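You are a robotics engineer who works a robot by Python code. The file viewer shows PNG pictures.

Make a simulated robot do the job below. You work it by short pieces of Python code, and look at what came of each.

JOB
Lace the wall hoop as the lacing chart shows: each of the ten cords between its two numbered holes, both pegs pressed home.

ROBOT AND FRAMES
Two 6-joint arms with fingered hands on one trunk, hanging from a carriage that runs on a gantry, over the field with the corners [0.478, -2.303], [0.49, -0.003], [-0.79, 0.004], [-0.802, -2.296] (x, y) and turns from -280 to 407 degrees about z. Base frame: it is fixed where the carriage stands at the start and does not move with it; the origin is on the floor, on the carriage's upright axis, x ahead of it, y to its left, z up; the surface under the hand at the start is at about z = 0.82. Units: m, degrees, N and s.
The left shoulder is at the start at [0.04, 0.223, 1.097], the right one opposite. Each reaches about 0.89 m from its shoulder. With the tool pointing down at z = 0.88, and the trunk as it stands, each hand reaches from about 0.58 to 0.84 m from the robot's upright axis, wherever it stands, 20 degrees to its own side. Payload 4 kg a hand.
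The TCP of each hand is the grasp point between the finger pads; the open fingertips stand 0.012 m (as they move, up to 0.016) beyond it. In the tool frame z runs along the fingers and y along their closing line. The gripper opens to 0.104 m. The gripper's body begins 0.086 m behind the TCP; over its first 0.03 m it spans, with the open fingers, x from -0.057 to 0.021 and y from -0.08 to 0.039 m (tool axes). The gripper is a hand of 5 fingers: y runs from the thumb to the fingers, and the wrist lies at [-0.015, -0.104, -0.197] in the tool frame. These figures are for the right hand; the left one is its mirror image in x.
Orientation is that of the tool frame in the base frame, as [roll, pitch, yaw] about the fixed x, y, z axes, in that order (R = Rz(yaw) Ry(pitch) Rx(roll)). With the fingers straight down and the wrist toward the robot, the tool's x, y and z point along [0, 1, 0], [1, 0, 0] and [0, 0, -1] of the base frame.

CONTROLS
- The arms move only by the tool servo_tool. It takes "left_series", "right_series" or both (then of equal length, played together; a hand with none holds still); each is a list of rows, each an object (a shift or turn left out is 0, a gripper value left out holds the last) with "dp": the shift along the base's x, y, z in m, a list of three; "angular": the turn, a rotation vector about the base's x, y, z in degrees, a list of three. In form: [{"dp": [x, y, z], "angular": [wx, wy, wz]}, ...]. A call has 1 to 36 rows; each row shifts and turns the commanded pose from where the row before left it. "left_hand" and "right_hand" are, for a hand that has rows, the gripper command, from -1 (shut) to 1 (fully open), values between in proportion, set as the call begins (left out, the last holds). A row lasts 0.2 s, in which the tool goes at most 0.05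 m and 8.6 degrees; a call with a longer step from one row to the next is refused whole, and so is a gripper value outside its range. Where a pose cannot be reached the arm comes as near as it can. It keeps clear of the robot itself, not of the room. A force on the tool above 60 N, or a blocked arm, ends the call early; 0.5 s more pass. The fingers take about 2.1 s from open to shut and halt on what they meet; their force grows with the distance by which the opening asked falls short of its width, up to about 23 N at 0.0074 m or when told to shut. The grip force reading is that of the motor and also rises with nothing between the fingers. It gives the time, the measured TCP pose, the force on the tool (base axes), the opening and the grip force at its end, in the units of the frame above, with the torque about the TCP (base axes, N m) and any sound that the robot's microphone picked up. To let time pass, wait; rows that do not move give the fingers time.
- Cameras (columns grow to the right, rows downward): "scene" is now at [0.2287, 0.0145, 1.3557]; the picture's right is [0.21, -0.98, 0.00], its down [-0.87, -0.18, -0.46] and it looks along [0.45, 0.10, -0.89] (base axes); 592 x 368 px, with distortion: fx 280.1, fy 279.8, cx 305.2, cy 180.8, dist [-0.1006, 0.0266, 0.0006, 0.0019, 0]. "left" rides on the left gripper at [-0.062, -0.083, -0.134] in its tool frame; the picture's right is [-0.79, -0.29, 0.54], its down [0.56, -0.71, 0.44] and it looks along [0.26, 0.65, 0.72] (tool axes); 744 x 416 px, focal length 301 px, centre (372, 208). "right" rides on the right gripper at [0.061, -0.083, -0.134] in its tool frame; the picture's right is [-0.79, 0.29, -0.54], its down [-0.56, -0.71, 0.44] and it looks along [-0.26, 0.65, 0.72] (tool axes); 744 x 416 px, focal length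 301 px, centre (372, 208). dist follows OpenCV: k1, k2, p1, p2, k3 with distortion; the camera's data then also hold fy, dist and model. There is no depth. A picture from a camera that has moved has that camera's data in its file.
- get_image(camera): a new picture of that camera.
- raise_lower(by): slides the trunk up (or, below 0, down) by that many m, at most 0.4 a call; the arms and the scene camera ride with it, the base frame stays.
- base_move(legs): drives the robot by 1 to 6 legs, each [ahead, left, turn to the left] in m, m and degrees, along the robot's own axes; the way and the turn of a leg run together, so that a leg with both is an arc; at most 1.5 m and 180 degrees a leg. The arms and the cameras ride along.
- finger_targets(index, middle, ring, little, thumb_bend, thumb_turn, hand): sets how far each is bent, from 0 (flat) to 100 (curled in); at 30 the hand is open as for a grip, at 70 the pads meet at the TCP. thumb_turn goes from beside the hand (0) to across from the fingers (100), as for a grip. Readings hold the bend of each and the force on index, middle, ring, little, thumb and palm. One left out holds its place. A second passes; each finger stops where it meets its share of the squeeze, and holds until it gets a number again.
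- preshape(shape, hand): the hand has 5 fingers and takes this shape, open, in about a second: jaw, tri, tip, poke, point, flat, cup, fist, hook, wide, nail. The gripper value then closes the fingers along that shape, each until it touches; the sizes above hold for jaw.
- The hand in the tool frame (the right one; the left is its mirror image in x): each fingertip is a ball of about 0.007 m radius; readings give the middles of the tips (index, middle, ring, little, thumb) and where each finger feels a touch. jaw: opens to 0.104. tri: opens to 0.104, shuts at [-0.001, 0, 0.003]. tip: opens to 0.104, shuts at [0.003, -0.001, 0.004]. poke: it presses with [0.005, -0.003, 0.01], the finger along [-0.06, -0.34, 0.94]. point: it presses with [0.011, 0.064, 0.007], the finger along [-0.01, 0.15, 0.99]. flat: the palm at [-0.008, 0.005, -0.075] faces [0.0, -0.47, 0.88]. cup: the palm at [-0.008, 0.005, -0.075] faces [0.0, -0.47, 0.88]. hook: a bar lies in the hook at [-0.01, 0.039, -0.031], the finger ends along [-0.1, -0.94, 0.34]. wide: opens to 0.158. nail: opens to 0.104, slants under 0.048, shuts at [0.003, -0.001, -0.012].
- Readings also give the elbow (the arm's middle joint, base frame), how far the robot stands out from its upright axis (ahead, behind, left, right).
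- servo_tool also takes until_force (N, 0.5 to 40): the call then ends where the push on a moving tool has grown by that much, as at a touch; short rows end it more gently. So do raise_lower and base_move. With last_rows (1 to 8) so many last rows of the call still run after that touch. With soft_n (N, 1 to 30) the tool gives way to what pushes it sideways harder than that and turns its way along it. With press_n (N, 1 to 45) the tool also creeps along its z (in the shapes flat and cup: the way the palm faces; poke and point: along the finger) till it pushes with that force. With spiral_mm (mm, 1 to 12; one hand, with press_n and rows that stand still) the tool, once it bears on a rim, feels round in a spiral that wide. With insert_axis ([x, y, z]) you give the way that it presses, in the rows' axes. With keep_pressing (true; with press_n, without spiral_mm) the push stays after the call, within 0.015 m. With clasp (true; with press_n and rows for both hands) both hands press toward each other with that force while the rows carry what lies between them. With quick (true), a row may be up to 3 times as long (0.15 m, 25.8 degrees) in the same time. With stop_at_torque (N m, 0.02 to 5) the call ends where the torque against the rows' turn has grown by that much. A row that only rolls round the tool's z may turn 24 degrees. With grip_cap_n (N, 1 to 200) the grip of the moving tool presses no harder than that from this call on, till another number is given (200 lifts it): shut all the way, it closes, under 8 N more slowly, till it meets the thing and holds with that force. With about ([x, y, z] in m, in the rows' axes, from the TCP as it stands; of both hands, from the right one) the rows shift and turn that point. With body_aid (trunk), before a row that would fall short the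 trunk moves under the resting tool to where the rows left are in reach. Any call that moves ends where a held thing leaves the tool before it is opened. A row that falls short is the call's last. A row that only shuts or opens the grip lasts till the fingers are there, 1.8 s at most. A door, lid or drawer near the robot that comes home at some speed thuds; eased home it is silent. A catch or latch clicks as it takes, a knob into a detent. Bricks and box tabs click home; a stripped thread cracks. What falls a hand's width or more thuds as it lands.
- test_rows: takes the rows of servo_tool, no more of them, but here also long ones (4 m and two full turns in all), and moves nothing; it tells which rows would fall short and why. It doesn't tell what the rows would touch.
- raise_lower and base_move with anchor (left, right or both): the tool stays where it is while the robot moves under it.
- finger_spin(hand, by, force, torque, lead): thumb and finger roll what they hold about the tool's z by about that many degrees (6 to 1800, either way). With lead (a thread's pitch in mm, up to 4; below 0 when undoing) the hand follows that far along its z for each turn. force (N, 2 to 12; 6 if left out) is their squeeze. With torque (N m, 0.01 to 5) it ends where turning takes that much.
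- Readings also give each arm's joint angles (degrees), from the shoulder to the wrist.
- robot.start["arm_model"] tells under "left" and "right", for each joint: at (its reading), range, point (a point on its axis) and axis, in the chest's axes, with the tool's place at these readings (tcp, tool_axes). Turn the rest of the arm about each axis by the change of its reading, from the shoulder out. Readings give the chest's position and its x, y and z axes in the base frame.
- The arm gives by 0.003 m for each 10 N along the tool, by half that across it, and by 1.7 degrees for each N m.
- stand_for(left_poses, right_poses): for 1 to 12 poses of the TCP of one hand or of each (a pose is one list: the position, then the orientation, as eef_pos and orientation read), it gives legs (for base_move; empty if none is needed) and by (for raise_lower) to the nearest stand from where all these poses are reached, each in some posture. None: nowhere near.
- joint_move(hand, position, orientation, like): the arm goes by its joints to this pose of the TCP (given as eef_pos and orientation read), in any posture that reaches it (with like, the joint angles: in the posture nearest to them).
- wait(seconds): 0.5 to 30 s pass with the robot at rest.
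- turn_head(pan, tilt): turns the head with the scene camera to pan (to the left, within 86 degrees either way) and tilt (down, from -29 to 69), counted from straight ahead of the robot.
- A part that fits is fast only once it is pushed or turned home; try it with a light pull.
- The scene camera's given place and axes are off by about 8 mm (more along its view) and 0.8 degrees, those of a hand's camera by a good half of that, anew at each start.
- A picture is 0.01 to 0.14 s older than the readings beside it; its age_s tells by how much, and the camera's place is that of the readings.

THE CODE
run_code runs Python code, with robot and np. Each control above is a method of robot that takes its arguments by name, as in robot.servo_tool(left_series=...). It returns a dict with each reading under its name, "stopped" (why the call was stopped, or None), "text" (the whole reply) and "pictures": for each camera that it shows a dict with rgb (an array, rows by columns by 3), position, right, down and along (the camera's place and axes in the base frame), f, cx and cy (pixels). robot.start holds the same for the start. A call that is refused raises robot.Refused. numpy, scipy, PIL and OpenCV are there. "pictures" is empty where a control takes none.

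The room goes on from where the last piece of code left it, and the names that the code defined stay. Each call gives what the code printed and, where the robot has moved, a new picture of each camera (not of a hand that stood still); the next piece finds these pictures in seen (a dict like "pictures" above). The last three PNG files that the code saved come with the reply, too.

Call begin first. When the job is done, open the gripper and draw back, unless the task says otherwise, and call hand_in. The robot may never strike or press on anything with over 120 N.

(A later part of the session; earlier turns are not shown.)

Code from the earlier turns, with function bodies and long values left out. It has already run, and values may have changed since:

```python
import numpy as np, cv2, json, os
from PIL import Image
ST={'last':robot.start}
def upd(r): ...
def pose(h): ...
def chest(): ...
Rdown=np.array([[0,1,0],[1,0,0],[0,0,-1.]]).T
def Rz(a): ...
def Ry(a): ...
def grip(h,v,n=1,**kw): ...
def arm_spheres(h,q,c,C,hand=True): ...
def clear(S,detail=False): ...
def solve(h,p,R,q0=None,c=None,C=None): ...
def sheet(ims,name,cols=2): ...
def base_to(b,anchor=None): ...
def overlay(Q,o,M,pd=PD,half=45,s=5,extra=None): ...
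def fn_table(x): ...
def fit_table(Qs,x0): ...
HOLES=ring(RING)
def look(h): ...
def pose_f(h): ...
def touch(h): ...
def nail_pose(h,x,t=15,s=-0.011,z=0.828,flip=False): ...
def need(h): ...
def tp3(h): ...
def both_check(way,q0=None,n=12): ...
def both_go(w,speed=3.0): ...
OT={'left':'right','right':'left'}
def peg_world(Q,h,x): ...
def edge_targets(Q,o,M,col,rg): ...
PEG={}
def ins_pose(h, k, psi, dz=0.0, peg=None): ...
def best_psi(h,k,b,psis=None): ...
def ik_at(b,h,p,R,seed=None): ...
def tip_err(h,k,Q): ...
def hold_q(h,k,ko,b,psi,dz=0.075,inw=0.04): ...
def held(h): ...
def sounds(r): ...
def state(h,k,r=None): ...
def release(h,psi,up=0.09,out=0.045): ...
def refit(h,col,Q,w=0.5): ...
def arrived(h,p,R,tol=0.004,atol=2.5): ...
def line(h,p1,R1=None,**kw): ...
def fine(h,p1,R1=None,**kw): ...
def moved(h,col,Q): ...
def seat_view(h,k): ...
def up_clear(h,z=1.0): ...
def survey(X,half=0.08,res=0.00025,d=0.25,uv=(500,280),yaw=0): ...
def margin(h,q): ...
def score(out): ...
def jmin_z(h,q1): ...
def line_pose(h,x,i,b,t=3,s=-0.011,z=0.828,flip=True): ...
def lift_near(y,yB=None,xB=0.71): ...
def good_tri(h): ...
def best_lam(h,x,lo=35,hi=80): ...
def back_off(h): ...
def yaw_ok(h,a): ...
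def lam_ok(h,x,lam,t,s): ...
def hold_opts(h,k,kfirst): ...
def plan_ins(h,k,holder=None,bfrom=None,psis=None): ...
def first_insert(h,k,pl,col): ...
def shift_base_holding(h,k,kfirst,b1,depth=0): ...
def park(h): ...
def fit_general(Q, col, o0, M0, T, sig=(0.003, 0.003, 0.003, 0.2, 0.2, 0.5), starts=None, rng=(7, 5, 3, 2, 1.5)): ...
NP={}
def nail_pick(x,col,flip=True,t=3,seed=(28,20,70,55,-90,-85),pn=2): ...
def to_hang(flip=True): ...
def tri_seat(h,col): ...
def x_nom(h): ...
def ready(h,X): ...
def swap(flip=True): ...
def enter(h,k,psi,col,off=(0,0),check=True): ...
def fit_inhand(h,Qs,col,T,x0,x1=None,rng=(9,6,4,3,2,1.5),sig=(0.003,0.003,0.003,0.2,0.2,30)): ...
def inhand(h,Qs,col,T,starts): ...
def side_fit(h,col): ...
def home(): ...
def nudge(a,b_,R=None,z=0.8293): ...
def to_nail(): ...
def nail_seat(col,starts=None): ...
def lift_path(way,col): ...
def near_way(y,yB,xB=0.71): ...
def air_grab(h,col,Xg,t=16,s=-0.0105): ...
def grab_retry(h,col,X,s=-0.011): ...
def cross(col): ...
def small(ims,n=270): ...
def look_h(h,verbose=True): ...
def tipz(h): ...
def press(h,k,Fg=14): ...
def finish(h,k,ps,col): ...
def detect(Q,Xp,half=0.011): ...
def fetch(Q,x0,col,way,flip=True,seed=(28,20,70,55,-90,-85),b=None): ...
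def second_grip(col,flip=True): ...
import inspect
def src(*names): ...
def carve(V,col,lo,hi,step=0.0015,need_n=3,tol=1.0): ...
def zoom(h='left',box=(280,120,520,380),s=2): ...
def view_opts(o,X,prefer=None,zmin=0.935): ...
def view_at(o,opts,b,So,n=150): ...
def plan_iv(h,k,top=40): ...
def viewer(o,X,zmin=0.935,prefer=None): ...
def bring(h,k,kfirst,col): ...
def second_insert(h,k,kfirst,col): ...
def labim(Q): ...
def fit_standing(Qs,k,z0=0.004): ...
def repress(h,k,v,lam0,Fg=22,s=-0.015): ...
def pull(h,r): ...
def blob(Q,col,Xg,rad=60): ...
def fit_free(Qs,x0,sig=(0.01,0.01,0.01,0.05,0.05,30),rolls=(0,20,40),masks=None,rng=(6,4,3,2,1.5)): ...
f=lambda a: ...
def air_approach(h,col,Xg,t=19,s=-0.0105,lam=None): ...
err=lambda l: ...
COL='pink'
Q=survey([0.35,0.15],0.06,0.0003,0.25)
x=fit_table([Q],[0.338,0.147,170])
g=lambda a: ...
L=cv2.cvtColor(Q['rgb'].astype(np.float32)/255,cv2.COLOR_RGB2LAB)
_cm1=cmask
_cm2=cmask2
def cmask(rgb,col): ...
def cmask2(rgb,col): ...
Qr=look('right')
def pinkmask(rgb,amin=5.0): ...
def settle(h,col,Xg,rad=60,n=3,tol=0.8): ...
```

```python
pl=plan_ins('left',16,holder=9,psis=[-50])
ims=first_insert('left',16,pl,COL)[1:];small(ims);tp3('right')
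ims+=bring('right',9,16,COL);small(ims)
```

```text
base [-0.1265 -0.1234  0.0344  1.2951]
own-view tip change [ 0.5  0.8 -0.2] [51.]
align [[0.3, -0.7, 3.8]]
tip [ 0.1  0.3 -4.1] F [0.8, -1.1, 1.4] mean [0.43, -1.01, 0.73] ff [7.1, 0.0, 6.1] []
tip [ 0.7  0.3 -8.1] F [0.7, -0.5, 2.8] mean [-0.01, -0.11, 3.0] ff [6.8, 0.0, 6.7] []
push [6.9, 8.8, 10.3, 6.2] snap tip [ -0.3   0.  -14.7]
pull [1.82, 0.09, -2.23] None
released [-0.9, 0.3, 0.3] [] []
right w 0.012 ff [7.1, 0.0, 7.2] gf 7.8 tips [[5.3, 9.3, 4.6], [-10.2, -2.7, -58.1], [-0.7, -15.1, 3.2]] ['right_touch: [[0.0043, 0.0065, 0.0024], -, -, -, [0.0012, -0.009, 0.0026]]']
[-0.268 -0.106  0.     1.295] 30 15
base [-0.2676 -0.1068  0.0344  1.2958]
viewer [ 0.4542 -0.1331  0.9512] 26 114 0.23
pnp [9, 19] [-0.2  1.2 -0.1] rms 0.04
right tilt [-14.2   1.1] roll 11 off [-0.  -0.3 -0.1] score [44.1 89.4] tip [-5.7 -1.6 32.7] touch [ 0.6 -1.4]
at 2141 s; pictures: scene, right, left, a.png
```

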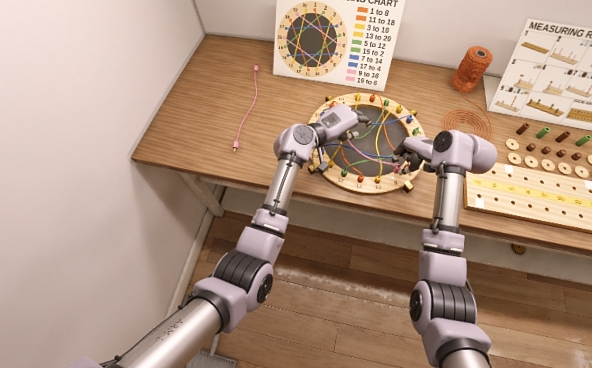

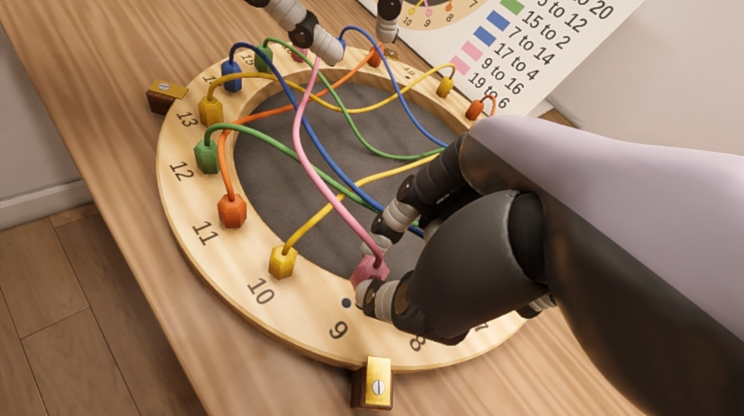

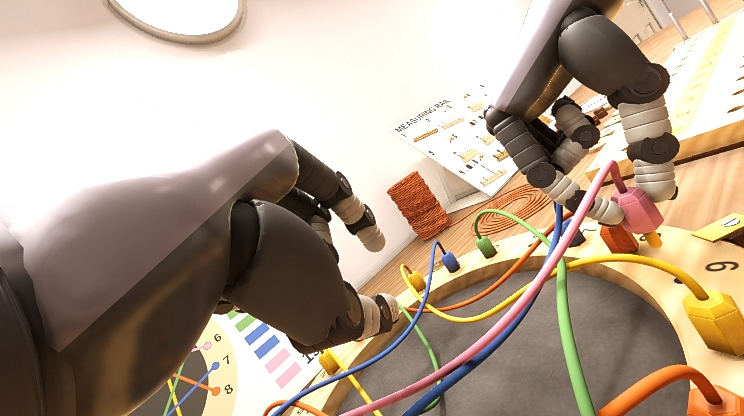

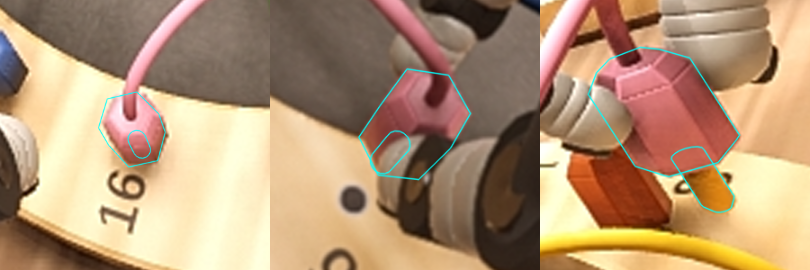

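```python
h='right';k=9;ps=ST['ps']
ims=enter(h,k,ps,COL)
Qo=look_h('left');Qh=look_h(h,False);o,M,_=peg_world(Qh,h,PEG[h]);ims.append(overlay(Qo,o,M,half=50,s=5,extra=HOLES[[k-1]]));small(ims)
press(h,k);release(h,ps,out=0.03)
small(ims+[seat_view('right',k),seat_view('left',k)])
```

```text
pnp [9, 19] [0.4 0.4 0.6] rms 0.04
own-view tip change [-0.7  0.8  0.1] [38.8]
align [[0.4, -0.4, 3.5]]
tip [-0.  -0.1 -3.9] F [0.4, -0.7, 1.2] mean [-0.26, -0.22, 1.38] ff [7.4, 0.0, 7.9] []
pnp [6] [0.3 0.2 0.1] rms 0.04
tip [ 0.9 -0.4 -8.4] F [-0.9, 0.3, 3.1] mean [-0.86, -0.11, 3.05] ff [7.6, 0.0, 8.4] []
push [6.8, 10.0, 9.7, 12.2, 8.1] snap tip [ -1.   -0.1 -14.7]
pull [0.67, 1.77, -1.61] None
released [-0.3, -0.2, 0.2] [] []
at 2159 s; pictures: scene, right, a.png
```

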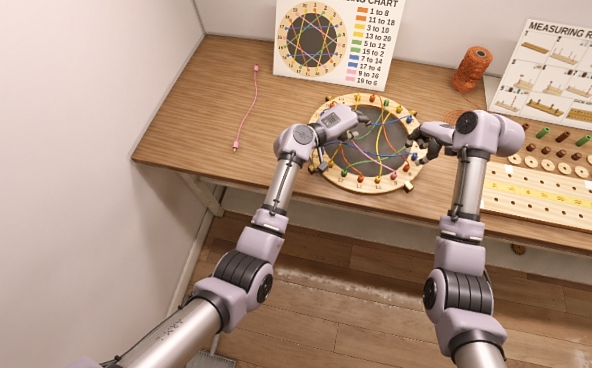

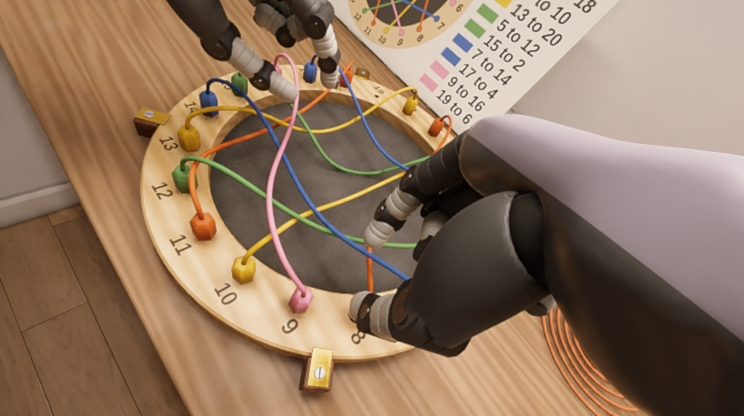

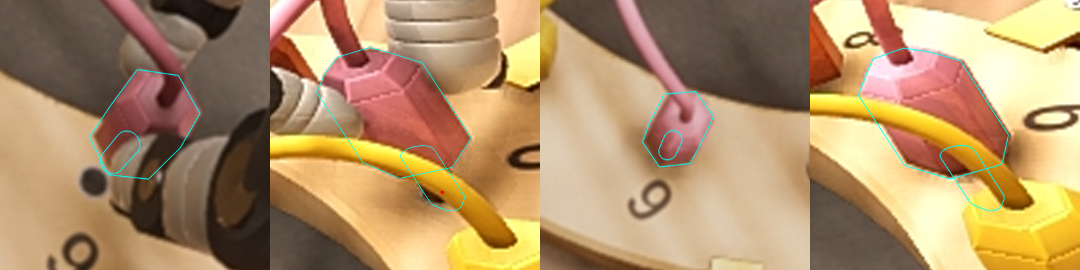

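```python
home();COL='pink'
Q=survey([0.405,0.245],0.06,0.0003,0.25)
x=fit_table([Q],[0.394,0.244,188])
Image.fromarray(overlay(Q,*fn_table(x),half=52,s=4)).save('b.png')
p,R=nail_pose('left',x,t=3,flip=True);c,C=chest()
for dz in(0,0.05):
    q,e=solve('left',p+[0,0,dz],R,np.array([42,22,46,54,-90,-90.]));print(q.round(0),e,margin('left',q))
way=near_way(0.255,0.29,xB=0.74)
for a,yw,pt in way:
    q,e=solve('left',np.array(a),Rz(yw)@Ry(pt)@Rdown,q);print(q.round(0),round(e,4),round(margin('left',q)),round(clear(arm_spheres('left',q,c,C)),3))
```

```text
base [-0.1799 -0.1315 -0.0745  1.2954]
peg [  0.3932   0.2437 187.5758] 87 0.17 0.87
[ 42.  22.  45.  56. -86. -90.] 6.925534489918912e-07 28.793795281568435
[ 40.  24.  58.  58. -92. -81.] 1.2198718832763931e-06 22.602832416915504
[ 32.  33.  82.  68. -84. -48.] 0.0 31 0.137
[ 50.  34.  63.  80. -70. -52.] 0.0 45 0.097
[ 62.  36.  54.  92. -69. -57.] 0.0 46 0.07
[ 60.  39.  70.  93. -65. -42.] 0.0 50 0.086
at 2172 s; pictures: scene, right, left, a.png, b.png
```

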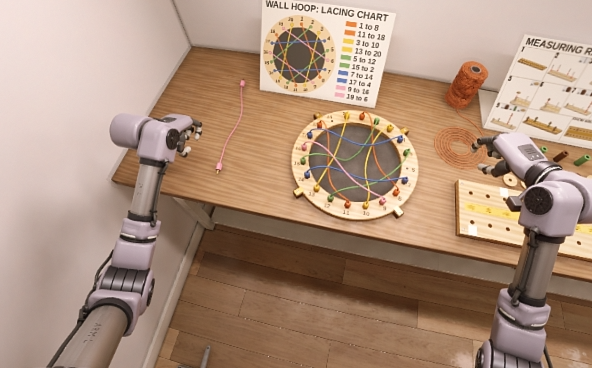

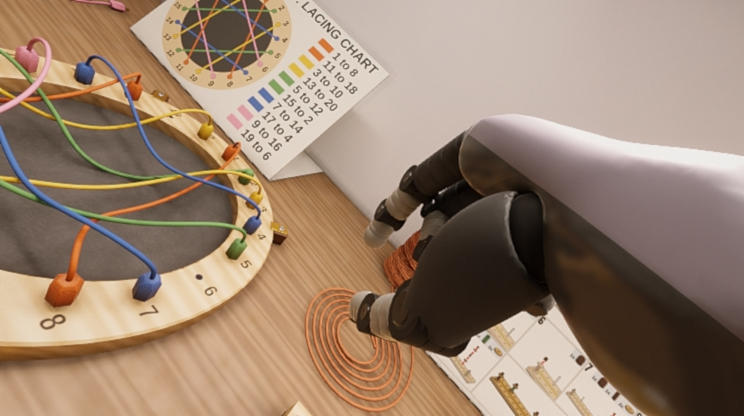

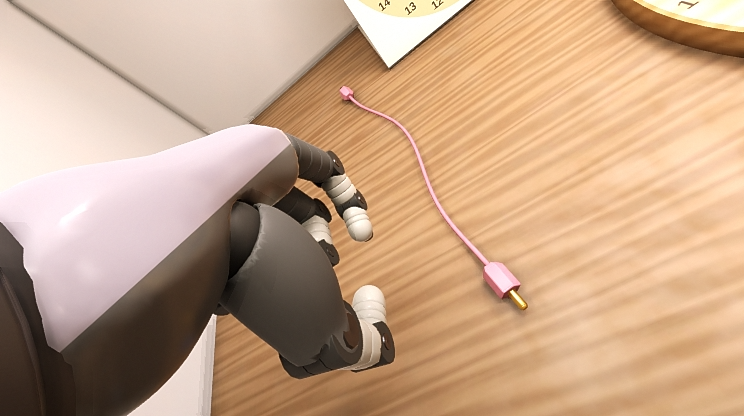

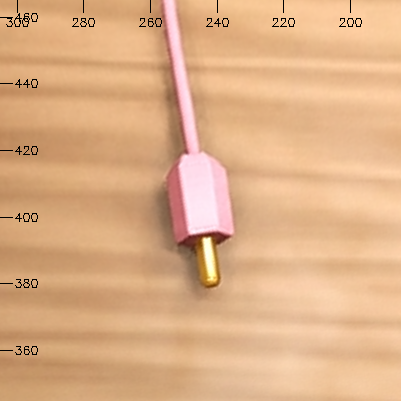

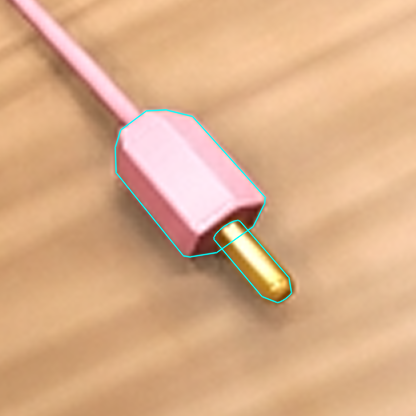

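```python
way[0]=([0.455,0.255,0.96],-50,-10)
ims=fetch(Q,list(x),COL,way,flip=True,seed=(42,22,45,56,-86,-90))
```

```text
peg [  0.3931   0.2436 187.6678] 87 0.11 0.9
STOPPED stopped in row 10 (left hand): the force on the tool changed by as much as was asked; the commanded pose now lies on the row's line, as far along as the tool got
down [0.7 0.2 0.7] ['left_touch: [-, -, -, -, [-0.0057, -0.0169, -0.0051]]']
['left_touch: [[-0.007, 0.0057, -0.0123], -, -, -, [-0.0018, -0.0111, -0.0119]]']
seat: s -10.6 off -1.6 roll 42 score 73 w 0.0113
seat: s -10.4 off -2.6 roll 43 score 79 w 0.0108
seat: s -10.4 off -2.4 roll 44 score 86 w 0.0108
seat: s -11.1 off -3.0 roll 40 score 91 w 0.0108
Traceback (most recent call last):
  File "code189", line 2, in <module>
    ims=fetch(Q,list(x),COL,way,flip=True,seed=(42,22,45,56,-86,-90))
  File "code117", line 8, in fetch
    ims.append(lift_path(way,col))
               ~~~~~~~~~^^^^^^^^^
  File "code107", line 12, in lift_path
    if NP['sc']>40 and(abs(off)>0.003 or not -0.017<s<-0.004): sheet([im],'a.png',1);raise Exception('peg creeping')
                                                                                     ^^^^^^^^^^^^^^^^^^^^^^^^^^^^^^^
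Exception: peg creeping
at 2193 s; pictures: scene, left, a.png
```

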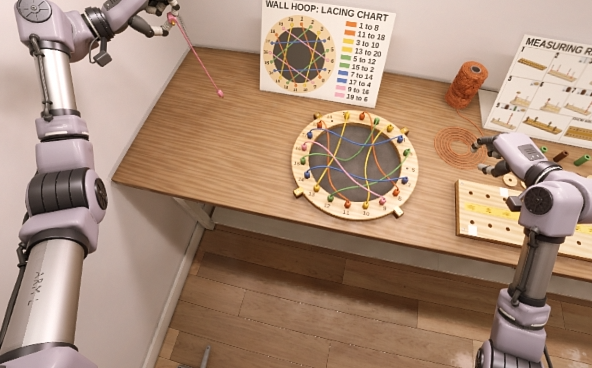

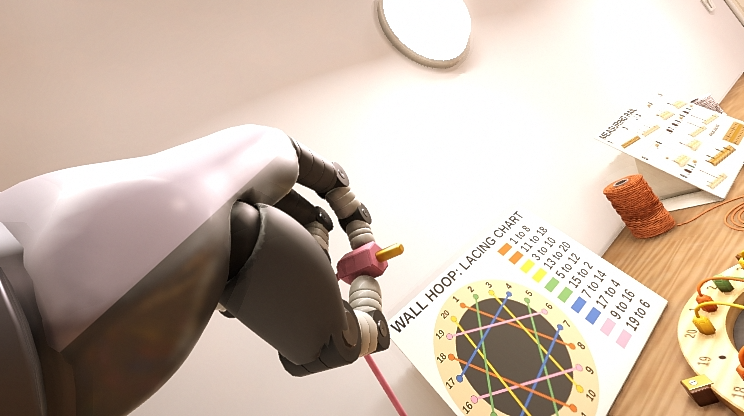

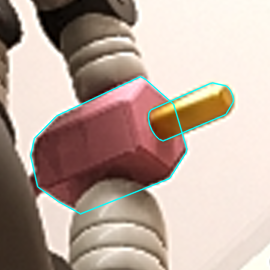

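```python
h='left'
for a,yw,pt in(([0.60,0.30,1.20],-40,-50),([0.56,0.29,1.12],-40,-40),([0.46,0.275,1.0],-50,-20),([0.365,0.26,0.90],-75,-3)):
    q,e=solve(h,np.array(a),Rz(yw)@Ry(pt)@Rdown);print(q.round(0),round(e,4))
    if e>1e-3: continue
    line(h,a,Rz(yw)@Ry(pt)@Rdown,step=0.014,astep=4);need(h)
im,s_,off=nail_seat(COL,[np.zeros(6),np.r_[0,0,0,0,0,0.35],np.r_[0,0,0,0,0,-0.35]]);print(NP['o'],NP['M'][:,2])
p,R=pose(h);print(R@NP['M'][:,2]);sheet([im],'a.png',1)
```

```text
[ 89.  30.   4.  86. -74. -85.] 0.0332
[ 62.  32.  44.  84. -71. -64.] 0.0
[ 42.  34.  67.  76. -82. -57.] 0.0
[  33.   30.   72.   67. -100.  -74.] 0.0
seat: s -10.7 off -2.4 roll 35 score 69 w 0.0098
[-0.0136 -0.0039 -0.0149] [-0.9663 -0.2414 -0.0897]
[-0.9965 -0.0181  0.0812]
at 2204 s; pictures: scene, left, a.png
```

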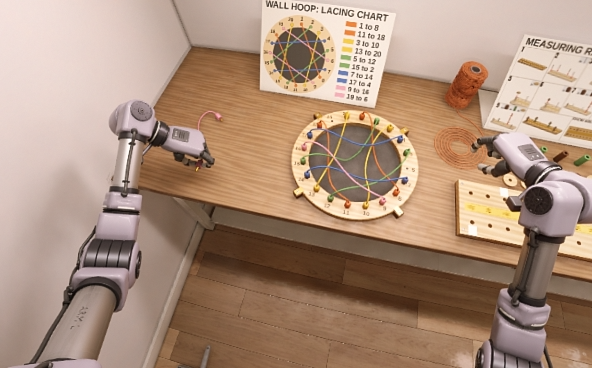

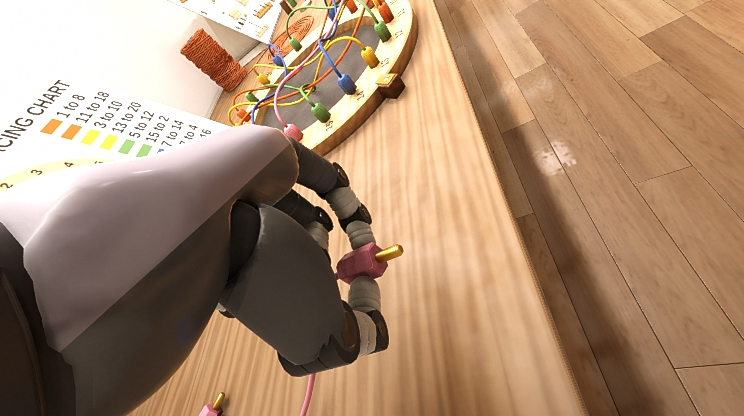

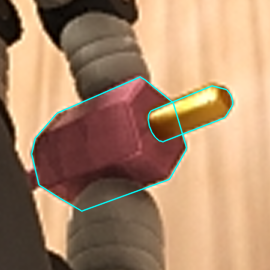

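```python
R=Rz(-42)@Rdown
line(h,[0.385,0.11,0.87],R,step=0.012,astep=4);need(h)
p,R=pose_f(h);o=p+R@NP['o'];print(o,R@NP['M'][:,2])
line(h,[0.385,0.11,0.828],R,step=0.008)
r=fine(h,[0.385,0.11,0.8125],R,step=0.002,until_force=2);print(pose(h)[0],touch(h))
grip(h,-0.48,4,grip_cap_n=200);r=line(h,pose(h)[0]+[0,0,0.05],step=0.01);print(sounds(r))
Q=survey([0.39,0.12],0.09,0.0004,0.25)
```

```text
[0.3718 0.1031 0.8869] [-0.8265 -0.5561  0.0872]
STOPPED stopped in row 8 (left hand): the force on the tool changed by as much as was asked; the commanded pose now lies on the row's line, as far along as the tool got
[0.3846 0.1093 0.8142] ['left_touch: [[-0.0055, 0.0042, -0.0122], -, -, -, [-0.0021, -0.0098, -0.0122]]']
[]
at 2218 s; pictures: scene, left, a.png
```

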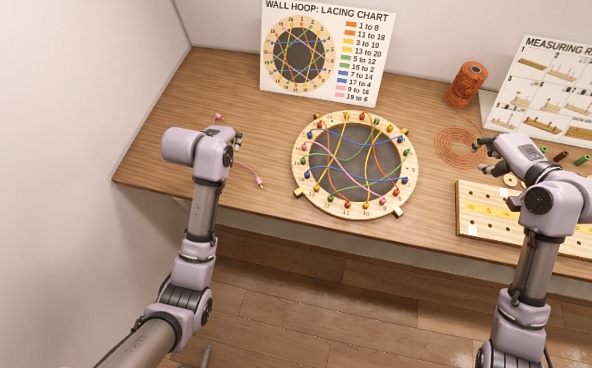

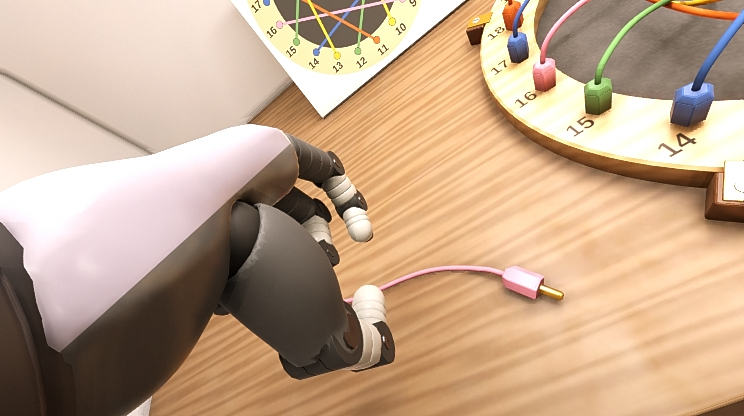

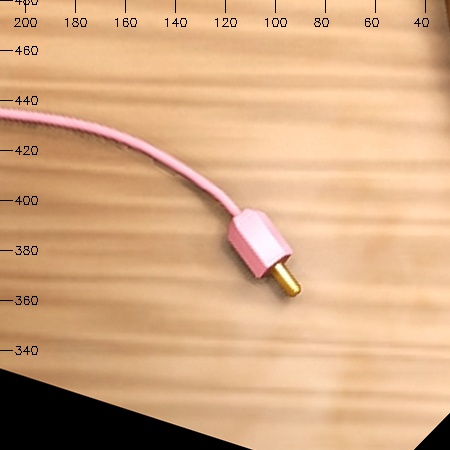

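```python
x=fit_table([Q],[0.373,0.101,214]);p,R=nail_pose('left',x,t=3,flip=True)
q,e=solve('left',p,R,np.array([35,10,65,40,-85,-60.]));print(q.round(0),e,margin('left',q))
im,s_,off=nail_pick(x,COL,flip=True,seed=q);sheet([overlay(Q,*fn_table(x),half=45,s=3),im],'a.png',2)
```

```text
peg [  0.3735   0.0997 216.0737] 92 0.19 0.87
[ 18.   7.  87.  33. -75. -45.] 2.2055377349797132e-06 19.7652474798801
STOPPED stopped in row 10 (left hand): the force on the tool changed by as much as was asked; the commanded pose now lies on the row's line, as far along as the tool got
down [1.3 0.6 0. ] ['left_touch: [-, -, -, -, [-0.0054, -0.0175, -0.0047]]']
['left_touch: [[-0.0049, 0.006, -0.0136], -, -, -, [-0.0016, -0.0103, -0.0124]]']
seat: s -11.6 off -1.5 roll 45 score 83 w 0.0102
at 2229 s; pictures: scene, left, a.png
```

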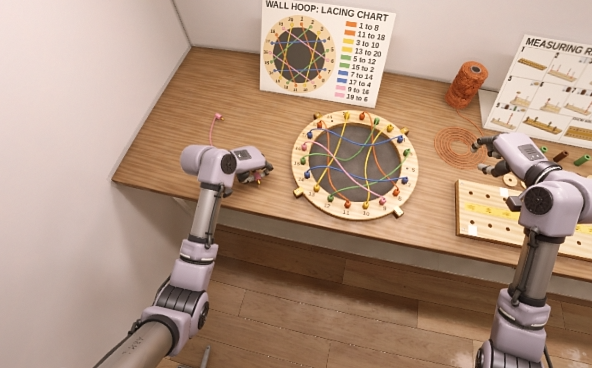

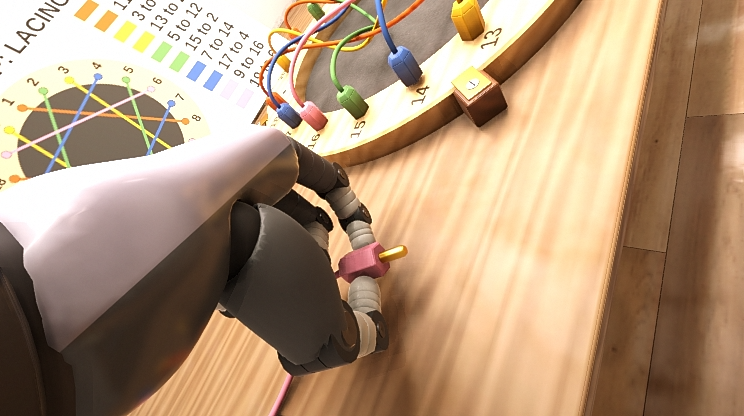

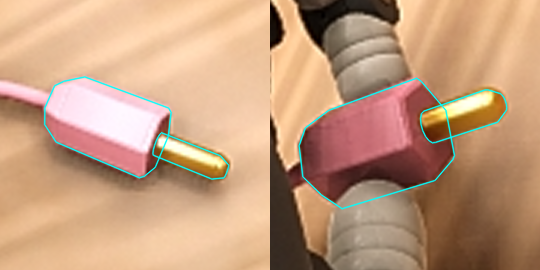

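```python
way=[([0.42,0.15,0.96],-45,-10),([0.50,0.22,1.10],-40,-35),([0.55,0.26,1.22],-40,-50),([0.53,0.22,1.31],-40,-55)]
ims=[lift_path(way,COL)]
X=to_hang(True);im,s_,off=nail_seat(COL,[np.zeros(6),np.r_[0,0,0,0,0,0.35],np.r_[0,0,0,0,0,-0.35]]);ims.append(im);ready('right',X)
ims+=grab_retry('right',COL,X,s=-0.0112)[1:];sheet(ims,'a.png',3)
```

```text
seat: s -11.6 off -1.6 roll 44 score 88 w 0.0115
seat: s -11.1 off -1.5 roll 46 score 82 w 0.0112
seat: s -10.7 off -1.7 roll 44 score 87 w 0.0111
seat: s -11.0 off -2.1 roll 43 score 85 w 0.0111
seat: s -11.9 off -2.8 roll 33 score 71 w 0.0105
seen [ 0.4992 -0.1798  0.9699  0.0069 -0.0001 67.45  ] 0.21 -42 -69 -51.0 0
near err [ 0.5 -0.  -0.6] (0.22, 1.6)
tri seat: s -12.9 off -1.1 roll 29 tilt [-17.   2.] score 50 gap 26.3
at 2271 s; pictures: scene, right, left, a.png
```

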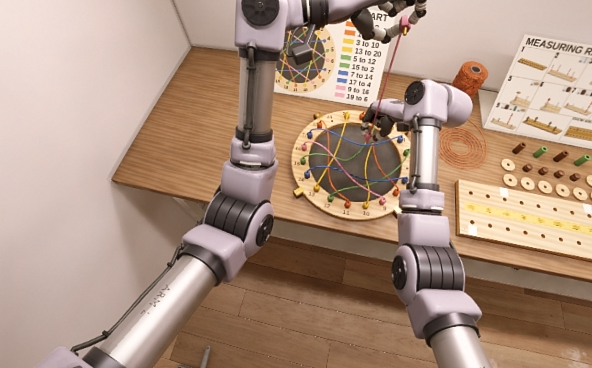

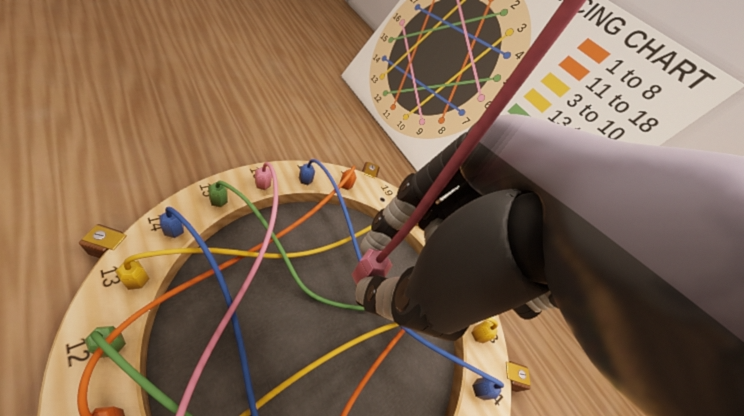

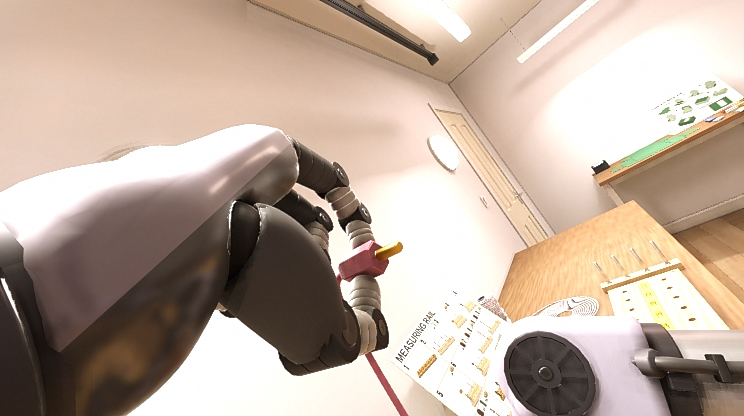

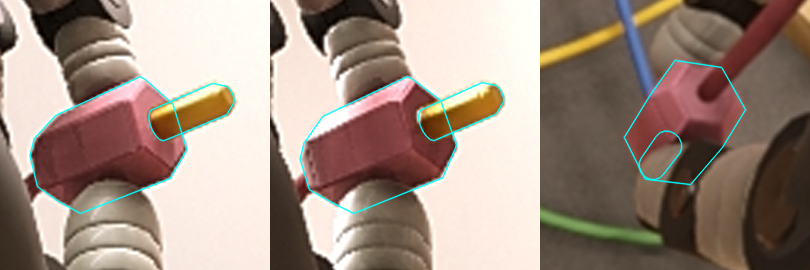

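```python
second_grip(COL)
for ps in(0,-10,-20):
    try: p_=plan_ins('left',19,holder=6,psis=[ps]);print(ps,np.round(p_[0],3),p_[3],p_[4],p_[5])
    except Exception as e: print(ps,e)
print(tipz('left'),tipz('right'))
```

```text
seen [ 0.469  -0.1024  0.9656 -0.0503 -0.0472 -0.4573] 0.24 36 63 45.0 1
near err [ 0.3  0.2 -0.1] (0.23, 3.2)
tri seat: s -12.3 off -0.1 roll 28 tilt [15.  4.] score 60 gap 26.8
left tilt [12.9  2.9] roll 49 off [ 0.4 -0.   0.3] score [ 53.7 115.1] tip [ 2.7  2.7 29.6] touch [-0.9  1.1]
right tilt [-15.6   2. ] roll 12 off [ 0.1 -0.1  0.1] score [ 34.4 114.9] tip [-5.1  0.8 28.5] touch [ 0.8 -0.5]
0 [-0.058 -0.26   0.     1.295] 14 7 [ 0.5371 -0.2803  0.9585]
-10 [-0.058 -0.26   0.     1.295] 16 7 [ 0.5371 -0.2803  0.9585]
-20 [-0.058 -0.26   0.     1.295] 18 7 [ 0.5371 -0.2803  0.9585]
0.029559041230355645 0.028508306641639537
at 2326 s; pictures: scene, right, left, a.png
```

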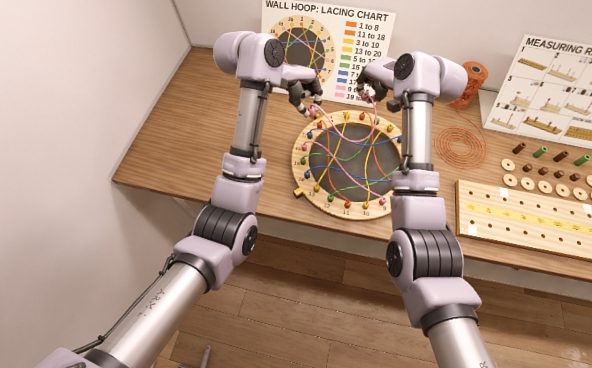

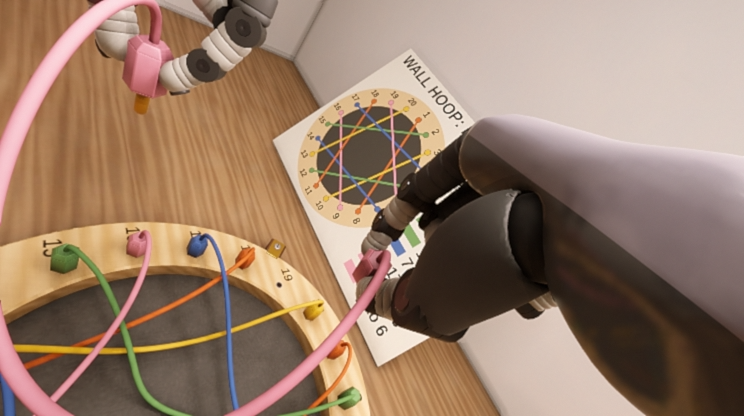

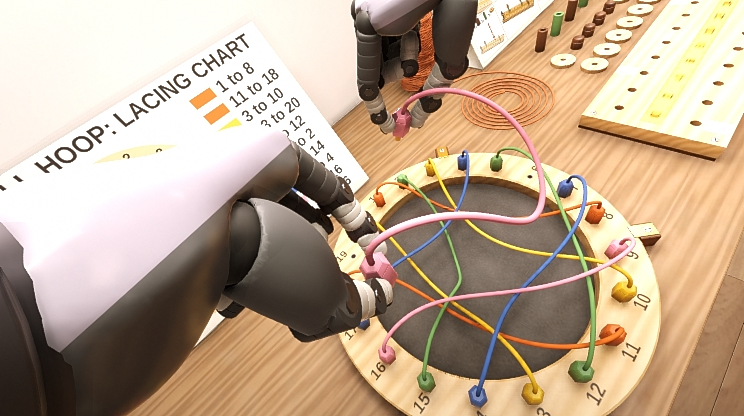

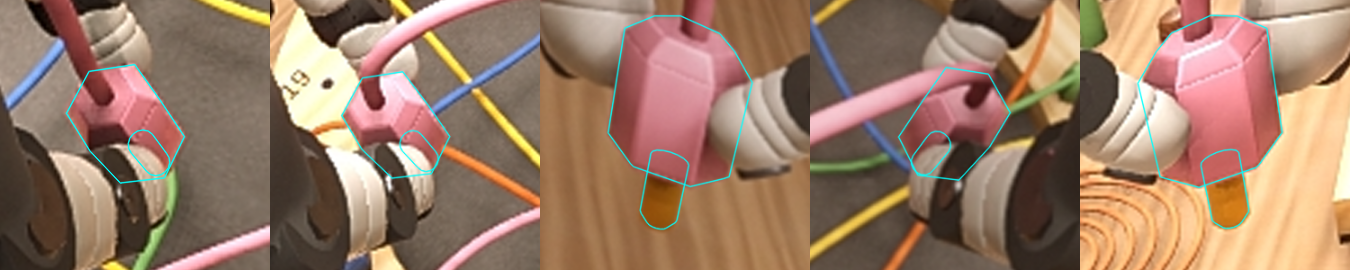

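```python
def first_insert(h,k,pl,col,dz=0.09):
    b,ps,qh=pl[:3];o=OT[h]
    w={h:ik_at(b,h,*ins_pose(h,k,ps,dz)),o:qh};ck=both_check([w]);assert ck[0][0]>0.03 and ck[0][2]<0.3,ck
    both_go(w);need('left');need('right');base_to(b)
    ims=enter(h,k,ps,col);press(h,k);release(h,ps,out=0.025);need(o)
    return ims+[seat_view(h,k)]
pl=plan_ins('left',19,holder=6,psis=[-10])
ims=first_insert('left',19,pl,COL);small(ims)
out=plan_iv('right',6,top=60)
for o_ in out[:10]: print(round(o_[0],1),np.round(o_[1],3),o_[2],o_[3],round(o_[4][0]),np.round(o_[4][3:],2))
```

```text
base [-0.0561 -0.2574 -0.0802  1.295 ]
own-view tip change [ 1.2  0.4 -0.4] [58.1]
align [[-0.2, -0.1, 2.6]]
tip [ 0.6 -1.  -2.7] F [-0.6, 0.6, 0.8] mean [0.33, -0.08, 0.8] ff [6.9, 0.0, 6.8] []
tip [ 0.4  0.  -8.6] F [0.9, 0.1, 3.2] mean [0.42, -0.08, 3.14] ff [6.8, 0.0, 6.6] []
push [5.1, 6.9, 9.1, 6.1] snap tip [  0.5   0.2 -14.6]
pull [3.06, 0.37, -2.85] None
released [-0.9, -0.3, 0.1] [] []
-8.8 [-0.189 -0.173  0.     1.295] 15 14 48 [ 26.46 113.89   0.23]
-9.2 [-0.139 -0.173  0.     1.295] 15 11 48 [ 26.46 113.89   0.23]
-10.0 [-0.139 -0.173  0.     1.295] 30 15 53 [ 26.46 113.89   0.23]
-11.6 [-0.089 -0.173  0.     1.295] 30 13 57 [26.46 98.89  0.23]
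-11.8 [-0.139 -0.223  0.     1.295] 45 12 57 [ 26.46 113.89   0.23]
-12.0 [-0.189 -0.123  0.     1.295] 15 19 56 [ 26.46 113.89   0.28]
-12.1 [-0.139 -0.173  0.     1.295] 45 18 57 [ 26.46 113.89   0.23]
-12.2 [-0.189 -0.223  0.     1.295] 15 8 48 [ 26.46 113.89   0.23]
-12.2 [-0.089 -0.123  0.     1.295] 15 16 57 [ 16.29 111.91   0.32]
-12.4 [-0.139 -0.123  0.     1.295] 15 17 57 [ 16.29 111.91   0.32]
at 2350 s; pictures: scene, right, left, a.png
```

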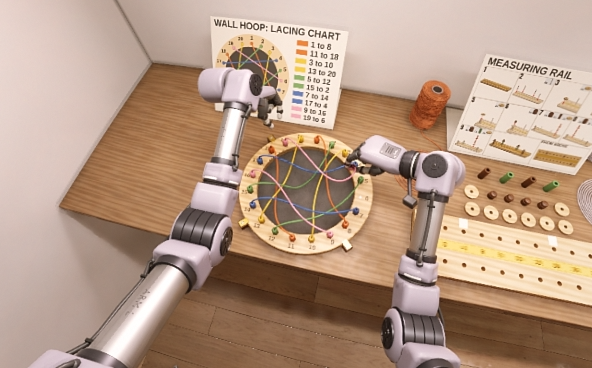

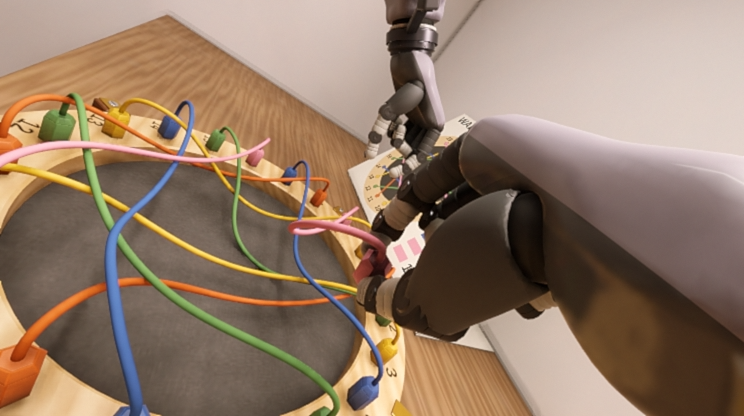

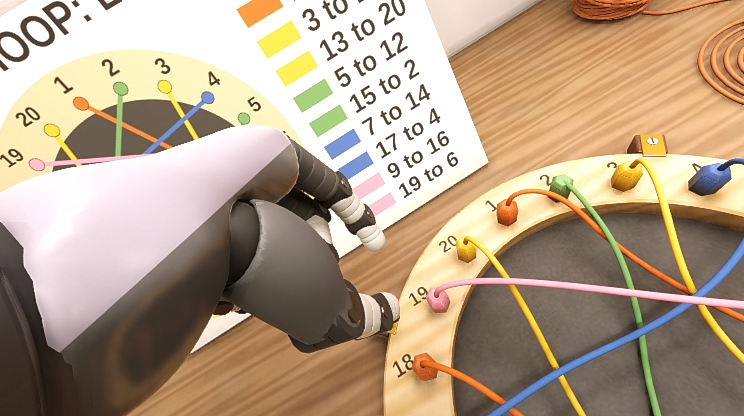

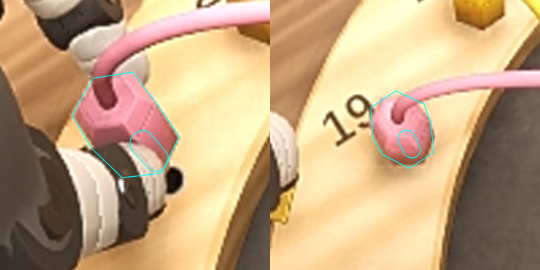

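```python
_piv=plan_iv
def plan_iv(h,k,top=25): return [o_ for o_ in _piv(h,k,top=70) if o_[2]==45]
ims=bring('right',6,19,COL);plan_iv=_piv;sheet([cv2.resize(i,(450,450)) for i in ims],'a.png',2)
```

```text
[-0.139 -0.223  0.     1.295] 45 12
base [-0.1391 -0.2235  0.0172  1.2951]
viewer [ 0.5833 -0.1999  0.9512] 26 114 0.23
pnp [6] [-0.5 -0.  -0.2] rms 0.04
pnp [6] [ 0.8 -0.   0.3] rms 0.03
right tilt [-15.8   3.6] roll 9 off [0.3 0.2 0.3] score [45.7 60.2] tip [-5.9  1.6 29.2] touch [ 1.  -1.3]
at 2366 s; pictures: scene, right, left, a.png
```

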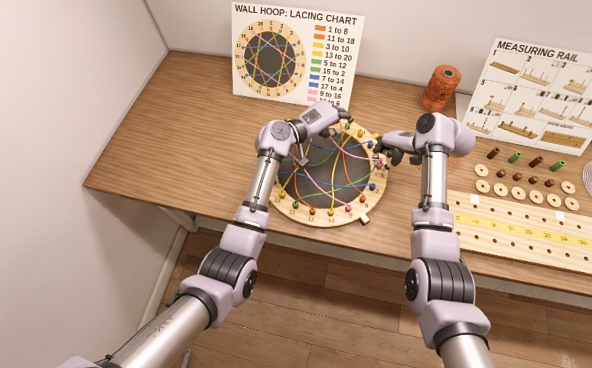

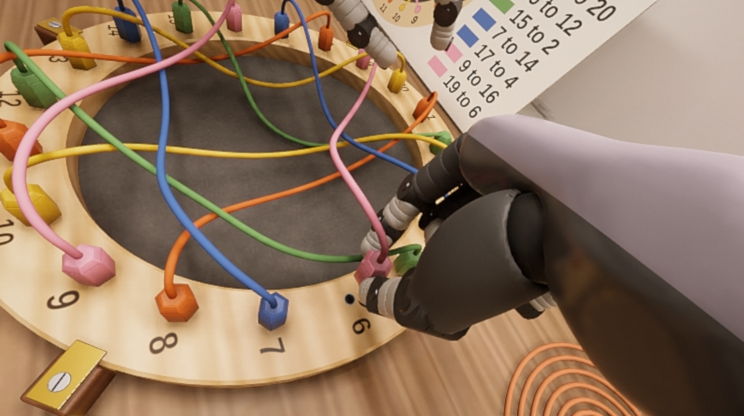

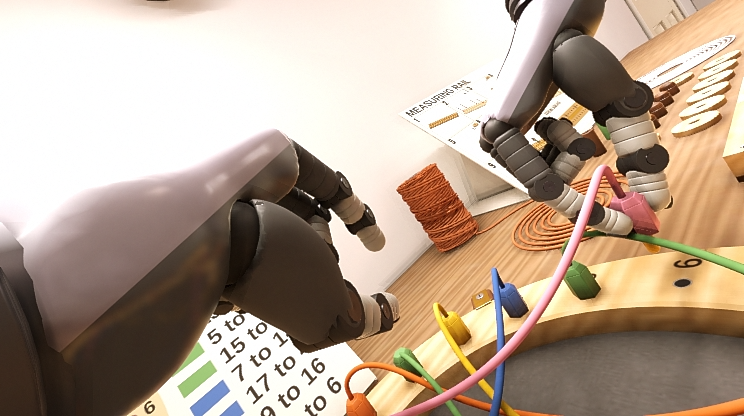

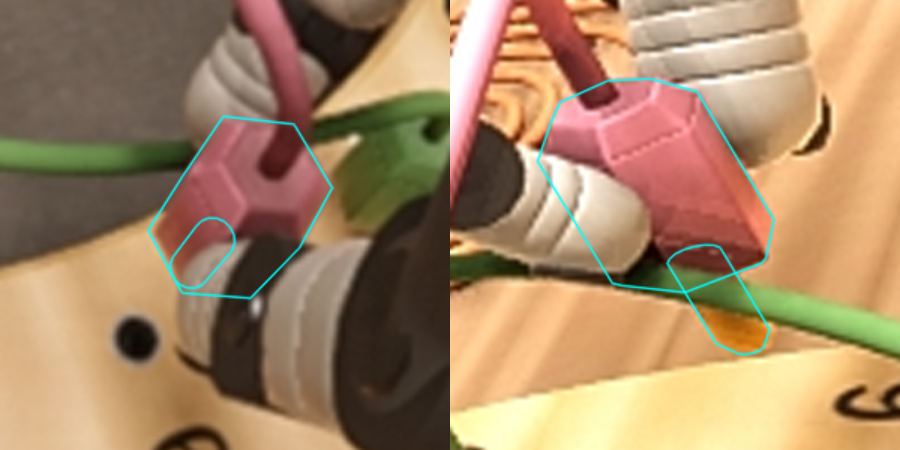

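```python
Qr=look_h('right');Ql=look_h('left')
G=carve([Qr,Ql],'green',(0.45,-0.33,0.85),(0.575,-0.22,0.92),step=0.001,need_n=2,tol=0.0)
for x_ in np.arange(0.46,0.57,0.01):
    k_=np.abs(G[:,0]-x_)<0.001
    if k_.any(): print(round(x_,3),G[k_].mean(0).round(4),G[k_].std(0).round(4),k_.sum(),round(np.hypot(*(G[k_].mean(0)-HOLES[5])[:2]),4))
p,R=pose('right');print(HOLES[5],HOLES[4],p+np.array(ST['last']['right_fingertips'])@R.T,touch('right'),upd(robot.wait(seconds=0.6)).get('right_mean force'))
```

```text
pnp [6] [-0.5 -0.  -0.1] rms 0.04
pnp [6] [0.8 0.  0.3] rms 0.03
0.48 [ 0.48   -0.293   0.8769] [0.     0.0012 0.0015] 21 0.043
0.49 [ 0.49   -0.3005  0.8789] [0.     0.001  0.0015] 17 0.0307
0.5 [ 0.4995 -0.306   0.8808] [0.0005 0.0012 0.0013] 33 0.0203
0.51 [ 0.5095 -0.2852  0.8928] [0.0005 0.0328 0.0119] 33 0.0377
0.54 [ 0.5395 -0.3216  0.8849] [0.0005 0.0023 0.0017] 32 0.0286
0.55 [ 0.5496 -0.3097  0.8655] [0.0005 0.0014 0.0028] 50 0.0408
0.56 [ 0.5595 -0.3138  0.858 ] [0.0005 0.0043 0.0046] 479 0.0493
[ 0.511  -0.3228  0.843 ] [ 0.5605 -0.3153  0.843 ] [[ 0.5166 -0.3094  0.8945]
 [ 0.5316 -0.3425  0.951 ]
 [ 0.5433 -0.3555  0.9531]
 [ 0.5527 -0.3693  0.9537]
 [ 0.5069 -0.333   0.8931]] ['right_touch: [[0.0046, 0.008, 0.004], -, -, -, [0.0001, -0.0064, 0.0027]]'] [0.04, 0.02, -0.14]
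at 2367 s; pictures: scene
```

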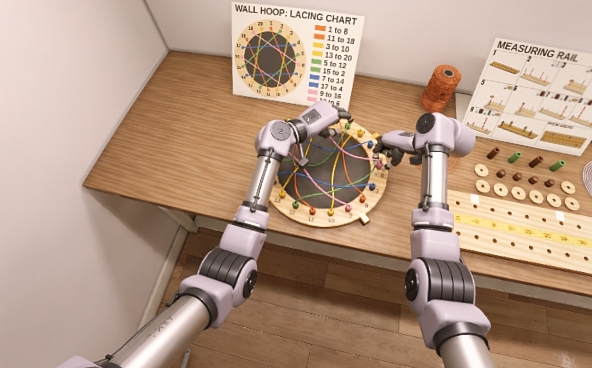

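```python
h='right';k=6;ps=ST['ps'];ims=[]
p,R=ins_pose(h,k,ps,0.028);fine(h,p,R,step=0.004,pad=1)
for dz,dy in((0.028,-0.022),(0.005,-0.022),(0.005,0.0)):
    p,R=ins_pose(h,k,ps,dz);r=fine(h,p+[0,dy,0],R,step=0.004,pad=2,until_force=2.5);print(r['stopped'],r[h+'_contact_force']);need(h);assert not r['stopped']
    ims.append(zoom('left',(520,130,744,330),2))
ims.append(cv2.resize(look('right')['rgb'][170:370,260:484],None,fx=2,fy=2,interpolation=cv2.INTER_CUBIC));sheet(ims,'a.png',2)
```

```text
None [0.3, -0.7, 0.0]
None [-0.2, 0.3, -0.5]
None [0.3, 0.3, 0.3]
at 2373 s; pictures: scene, right, a.png
```

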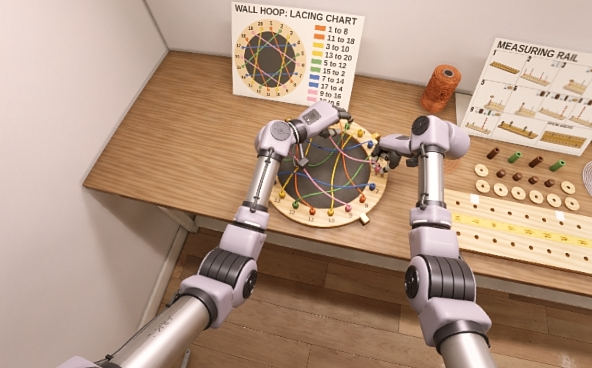

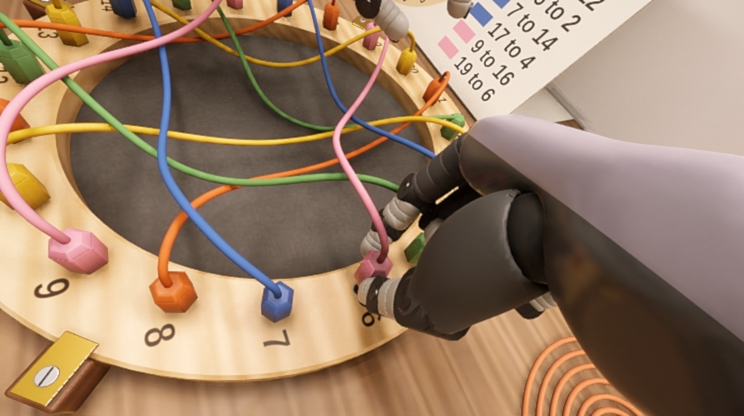

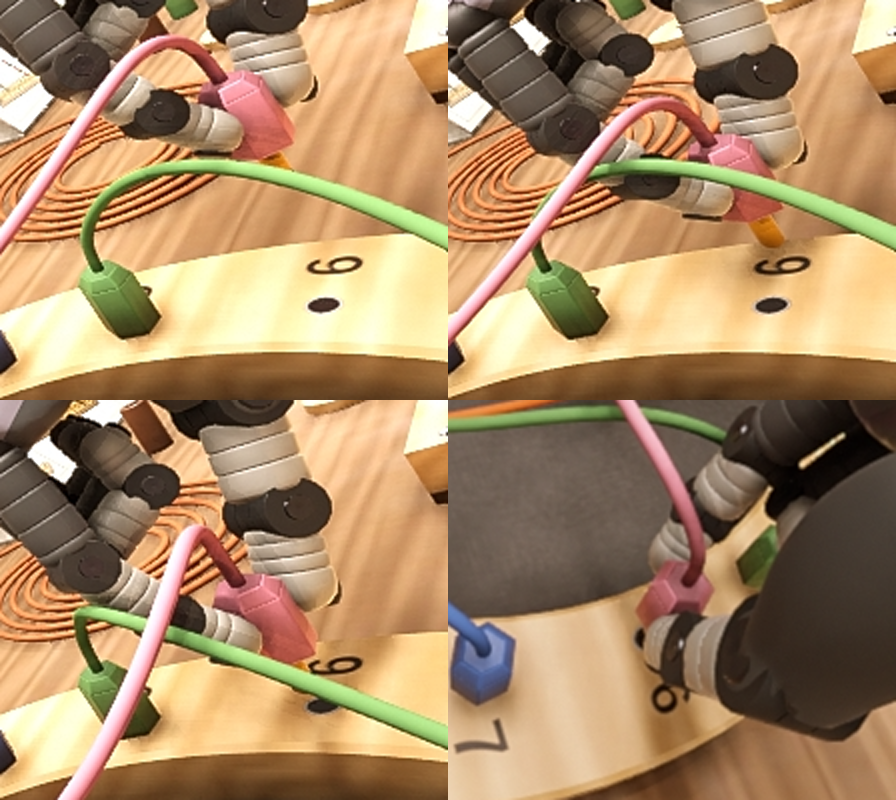

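```python
Q=look_h(h);x,d=moved(h,COL,Q);assert d<0.002;PEG[h]=(PEG[h]+x)/2
fine(h,*ins_pose(h,k,ps,0.003),step=0.002,pad=2)
enter(h,k,ps,COL,check=False);ims=[zoom('left',(560,170,744,330),2)]
press(h,k);release(h,ps,out=0.03)
small([seat_view('right',k),seat_view('left',k)])
```

```text
own-view tip change [-1.   0.2  0. ] [43.1]
align [[-0.9, -0.3, 3.4], [-0.8, -0.2, 3.4], [-0.2, 0.6, 1.6]]
tip [-0.8  0.4 -3. ] F [0.0, -0.9, -0.3] mean [-0.14, -0.05, 0.19] ff [7.9, 0.1, 8.0] []
tip [ 0.7 -0.7 -8.8] F [0.2, -1.2, 2.2] mean [0.3, -0.05, 2.36] ff [8.1, 0.0, 8.3] []
push [4.9, 6.8, 9.6, 6.6] snap tip [ -0.3   0.6 -13.7]
pull [0.0, 0.3, -1.96] None
released [-0.4, -0.5, -0.4] [] []
at 2389 s; pictures: scene, right, a.png
```

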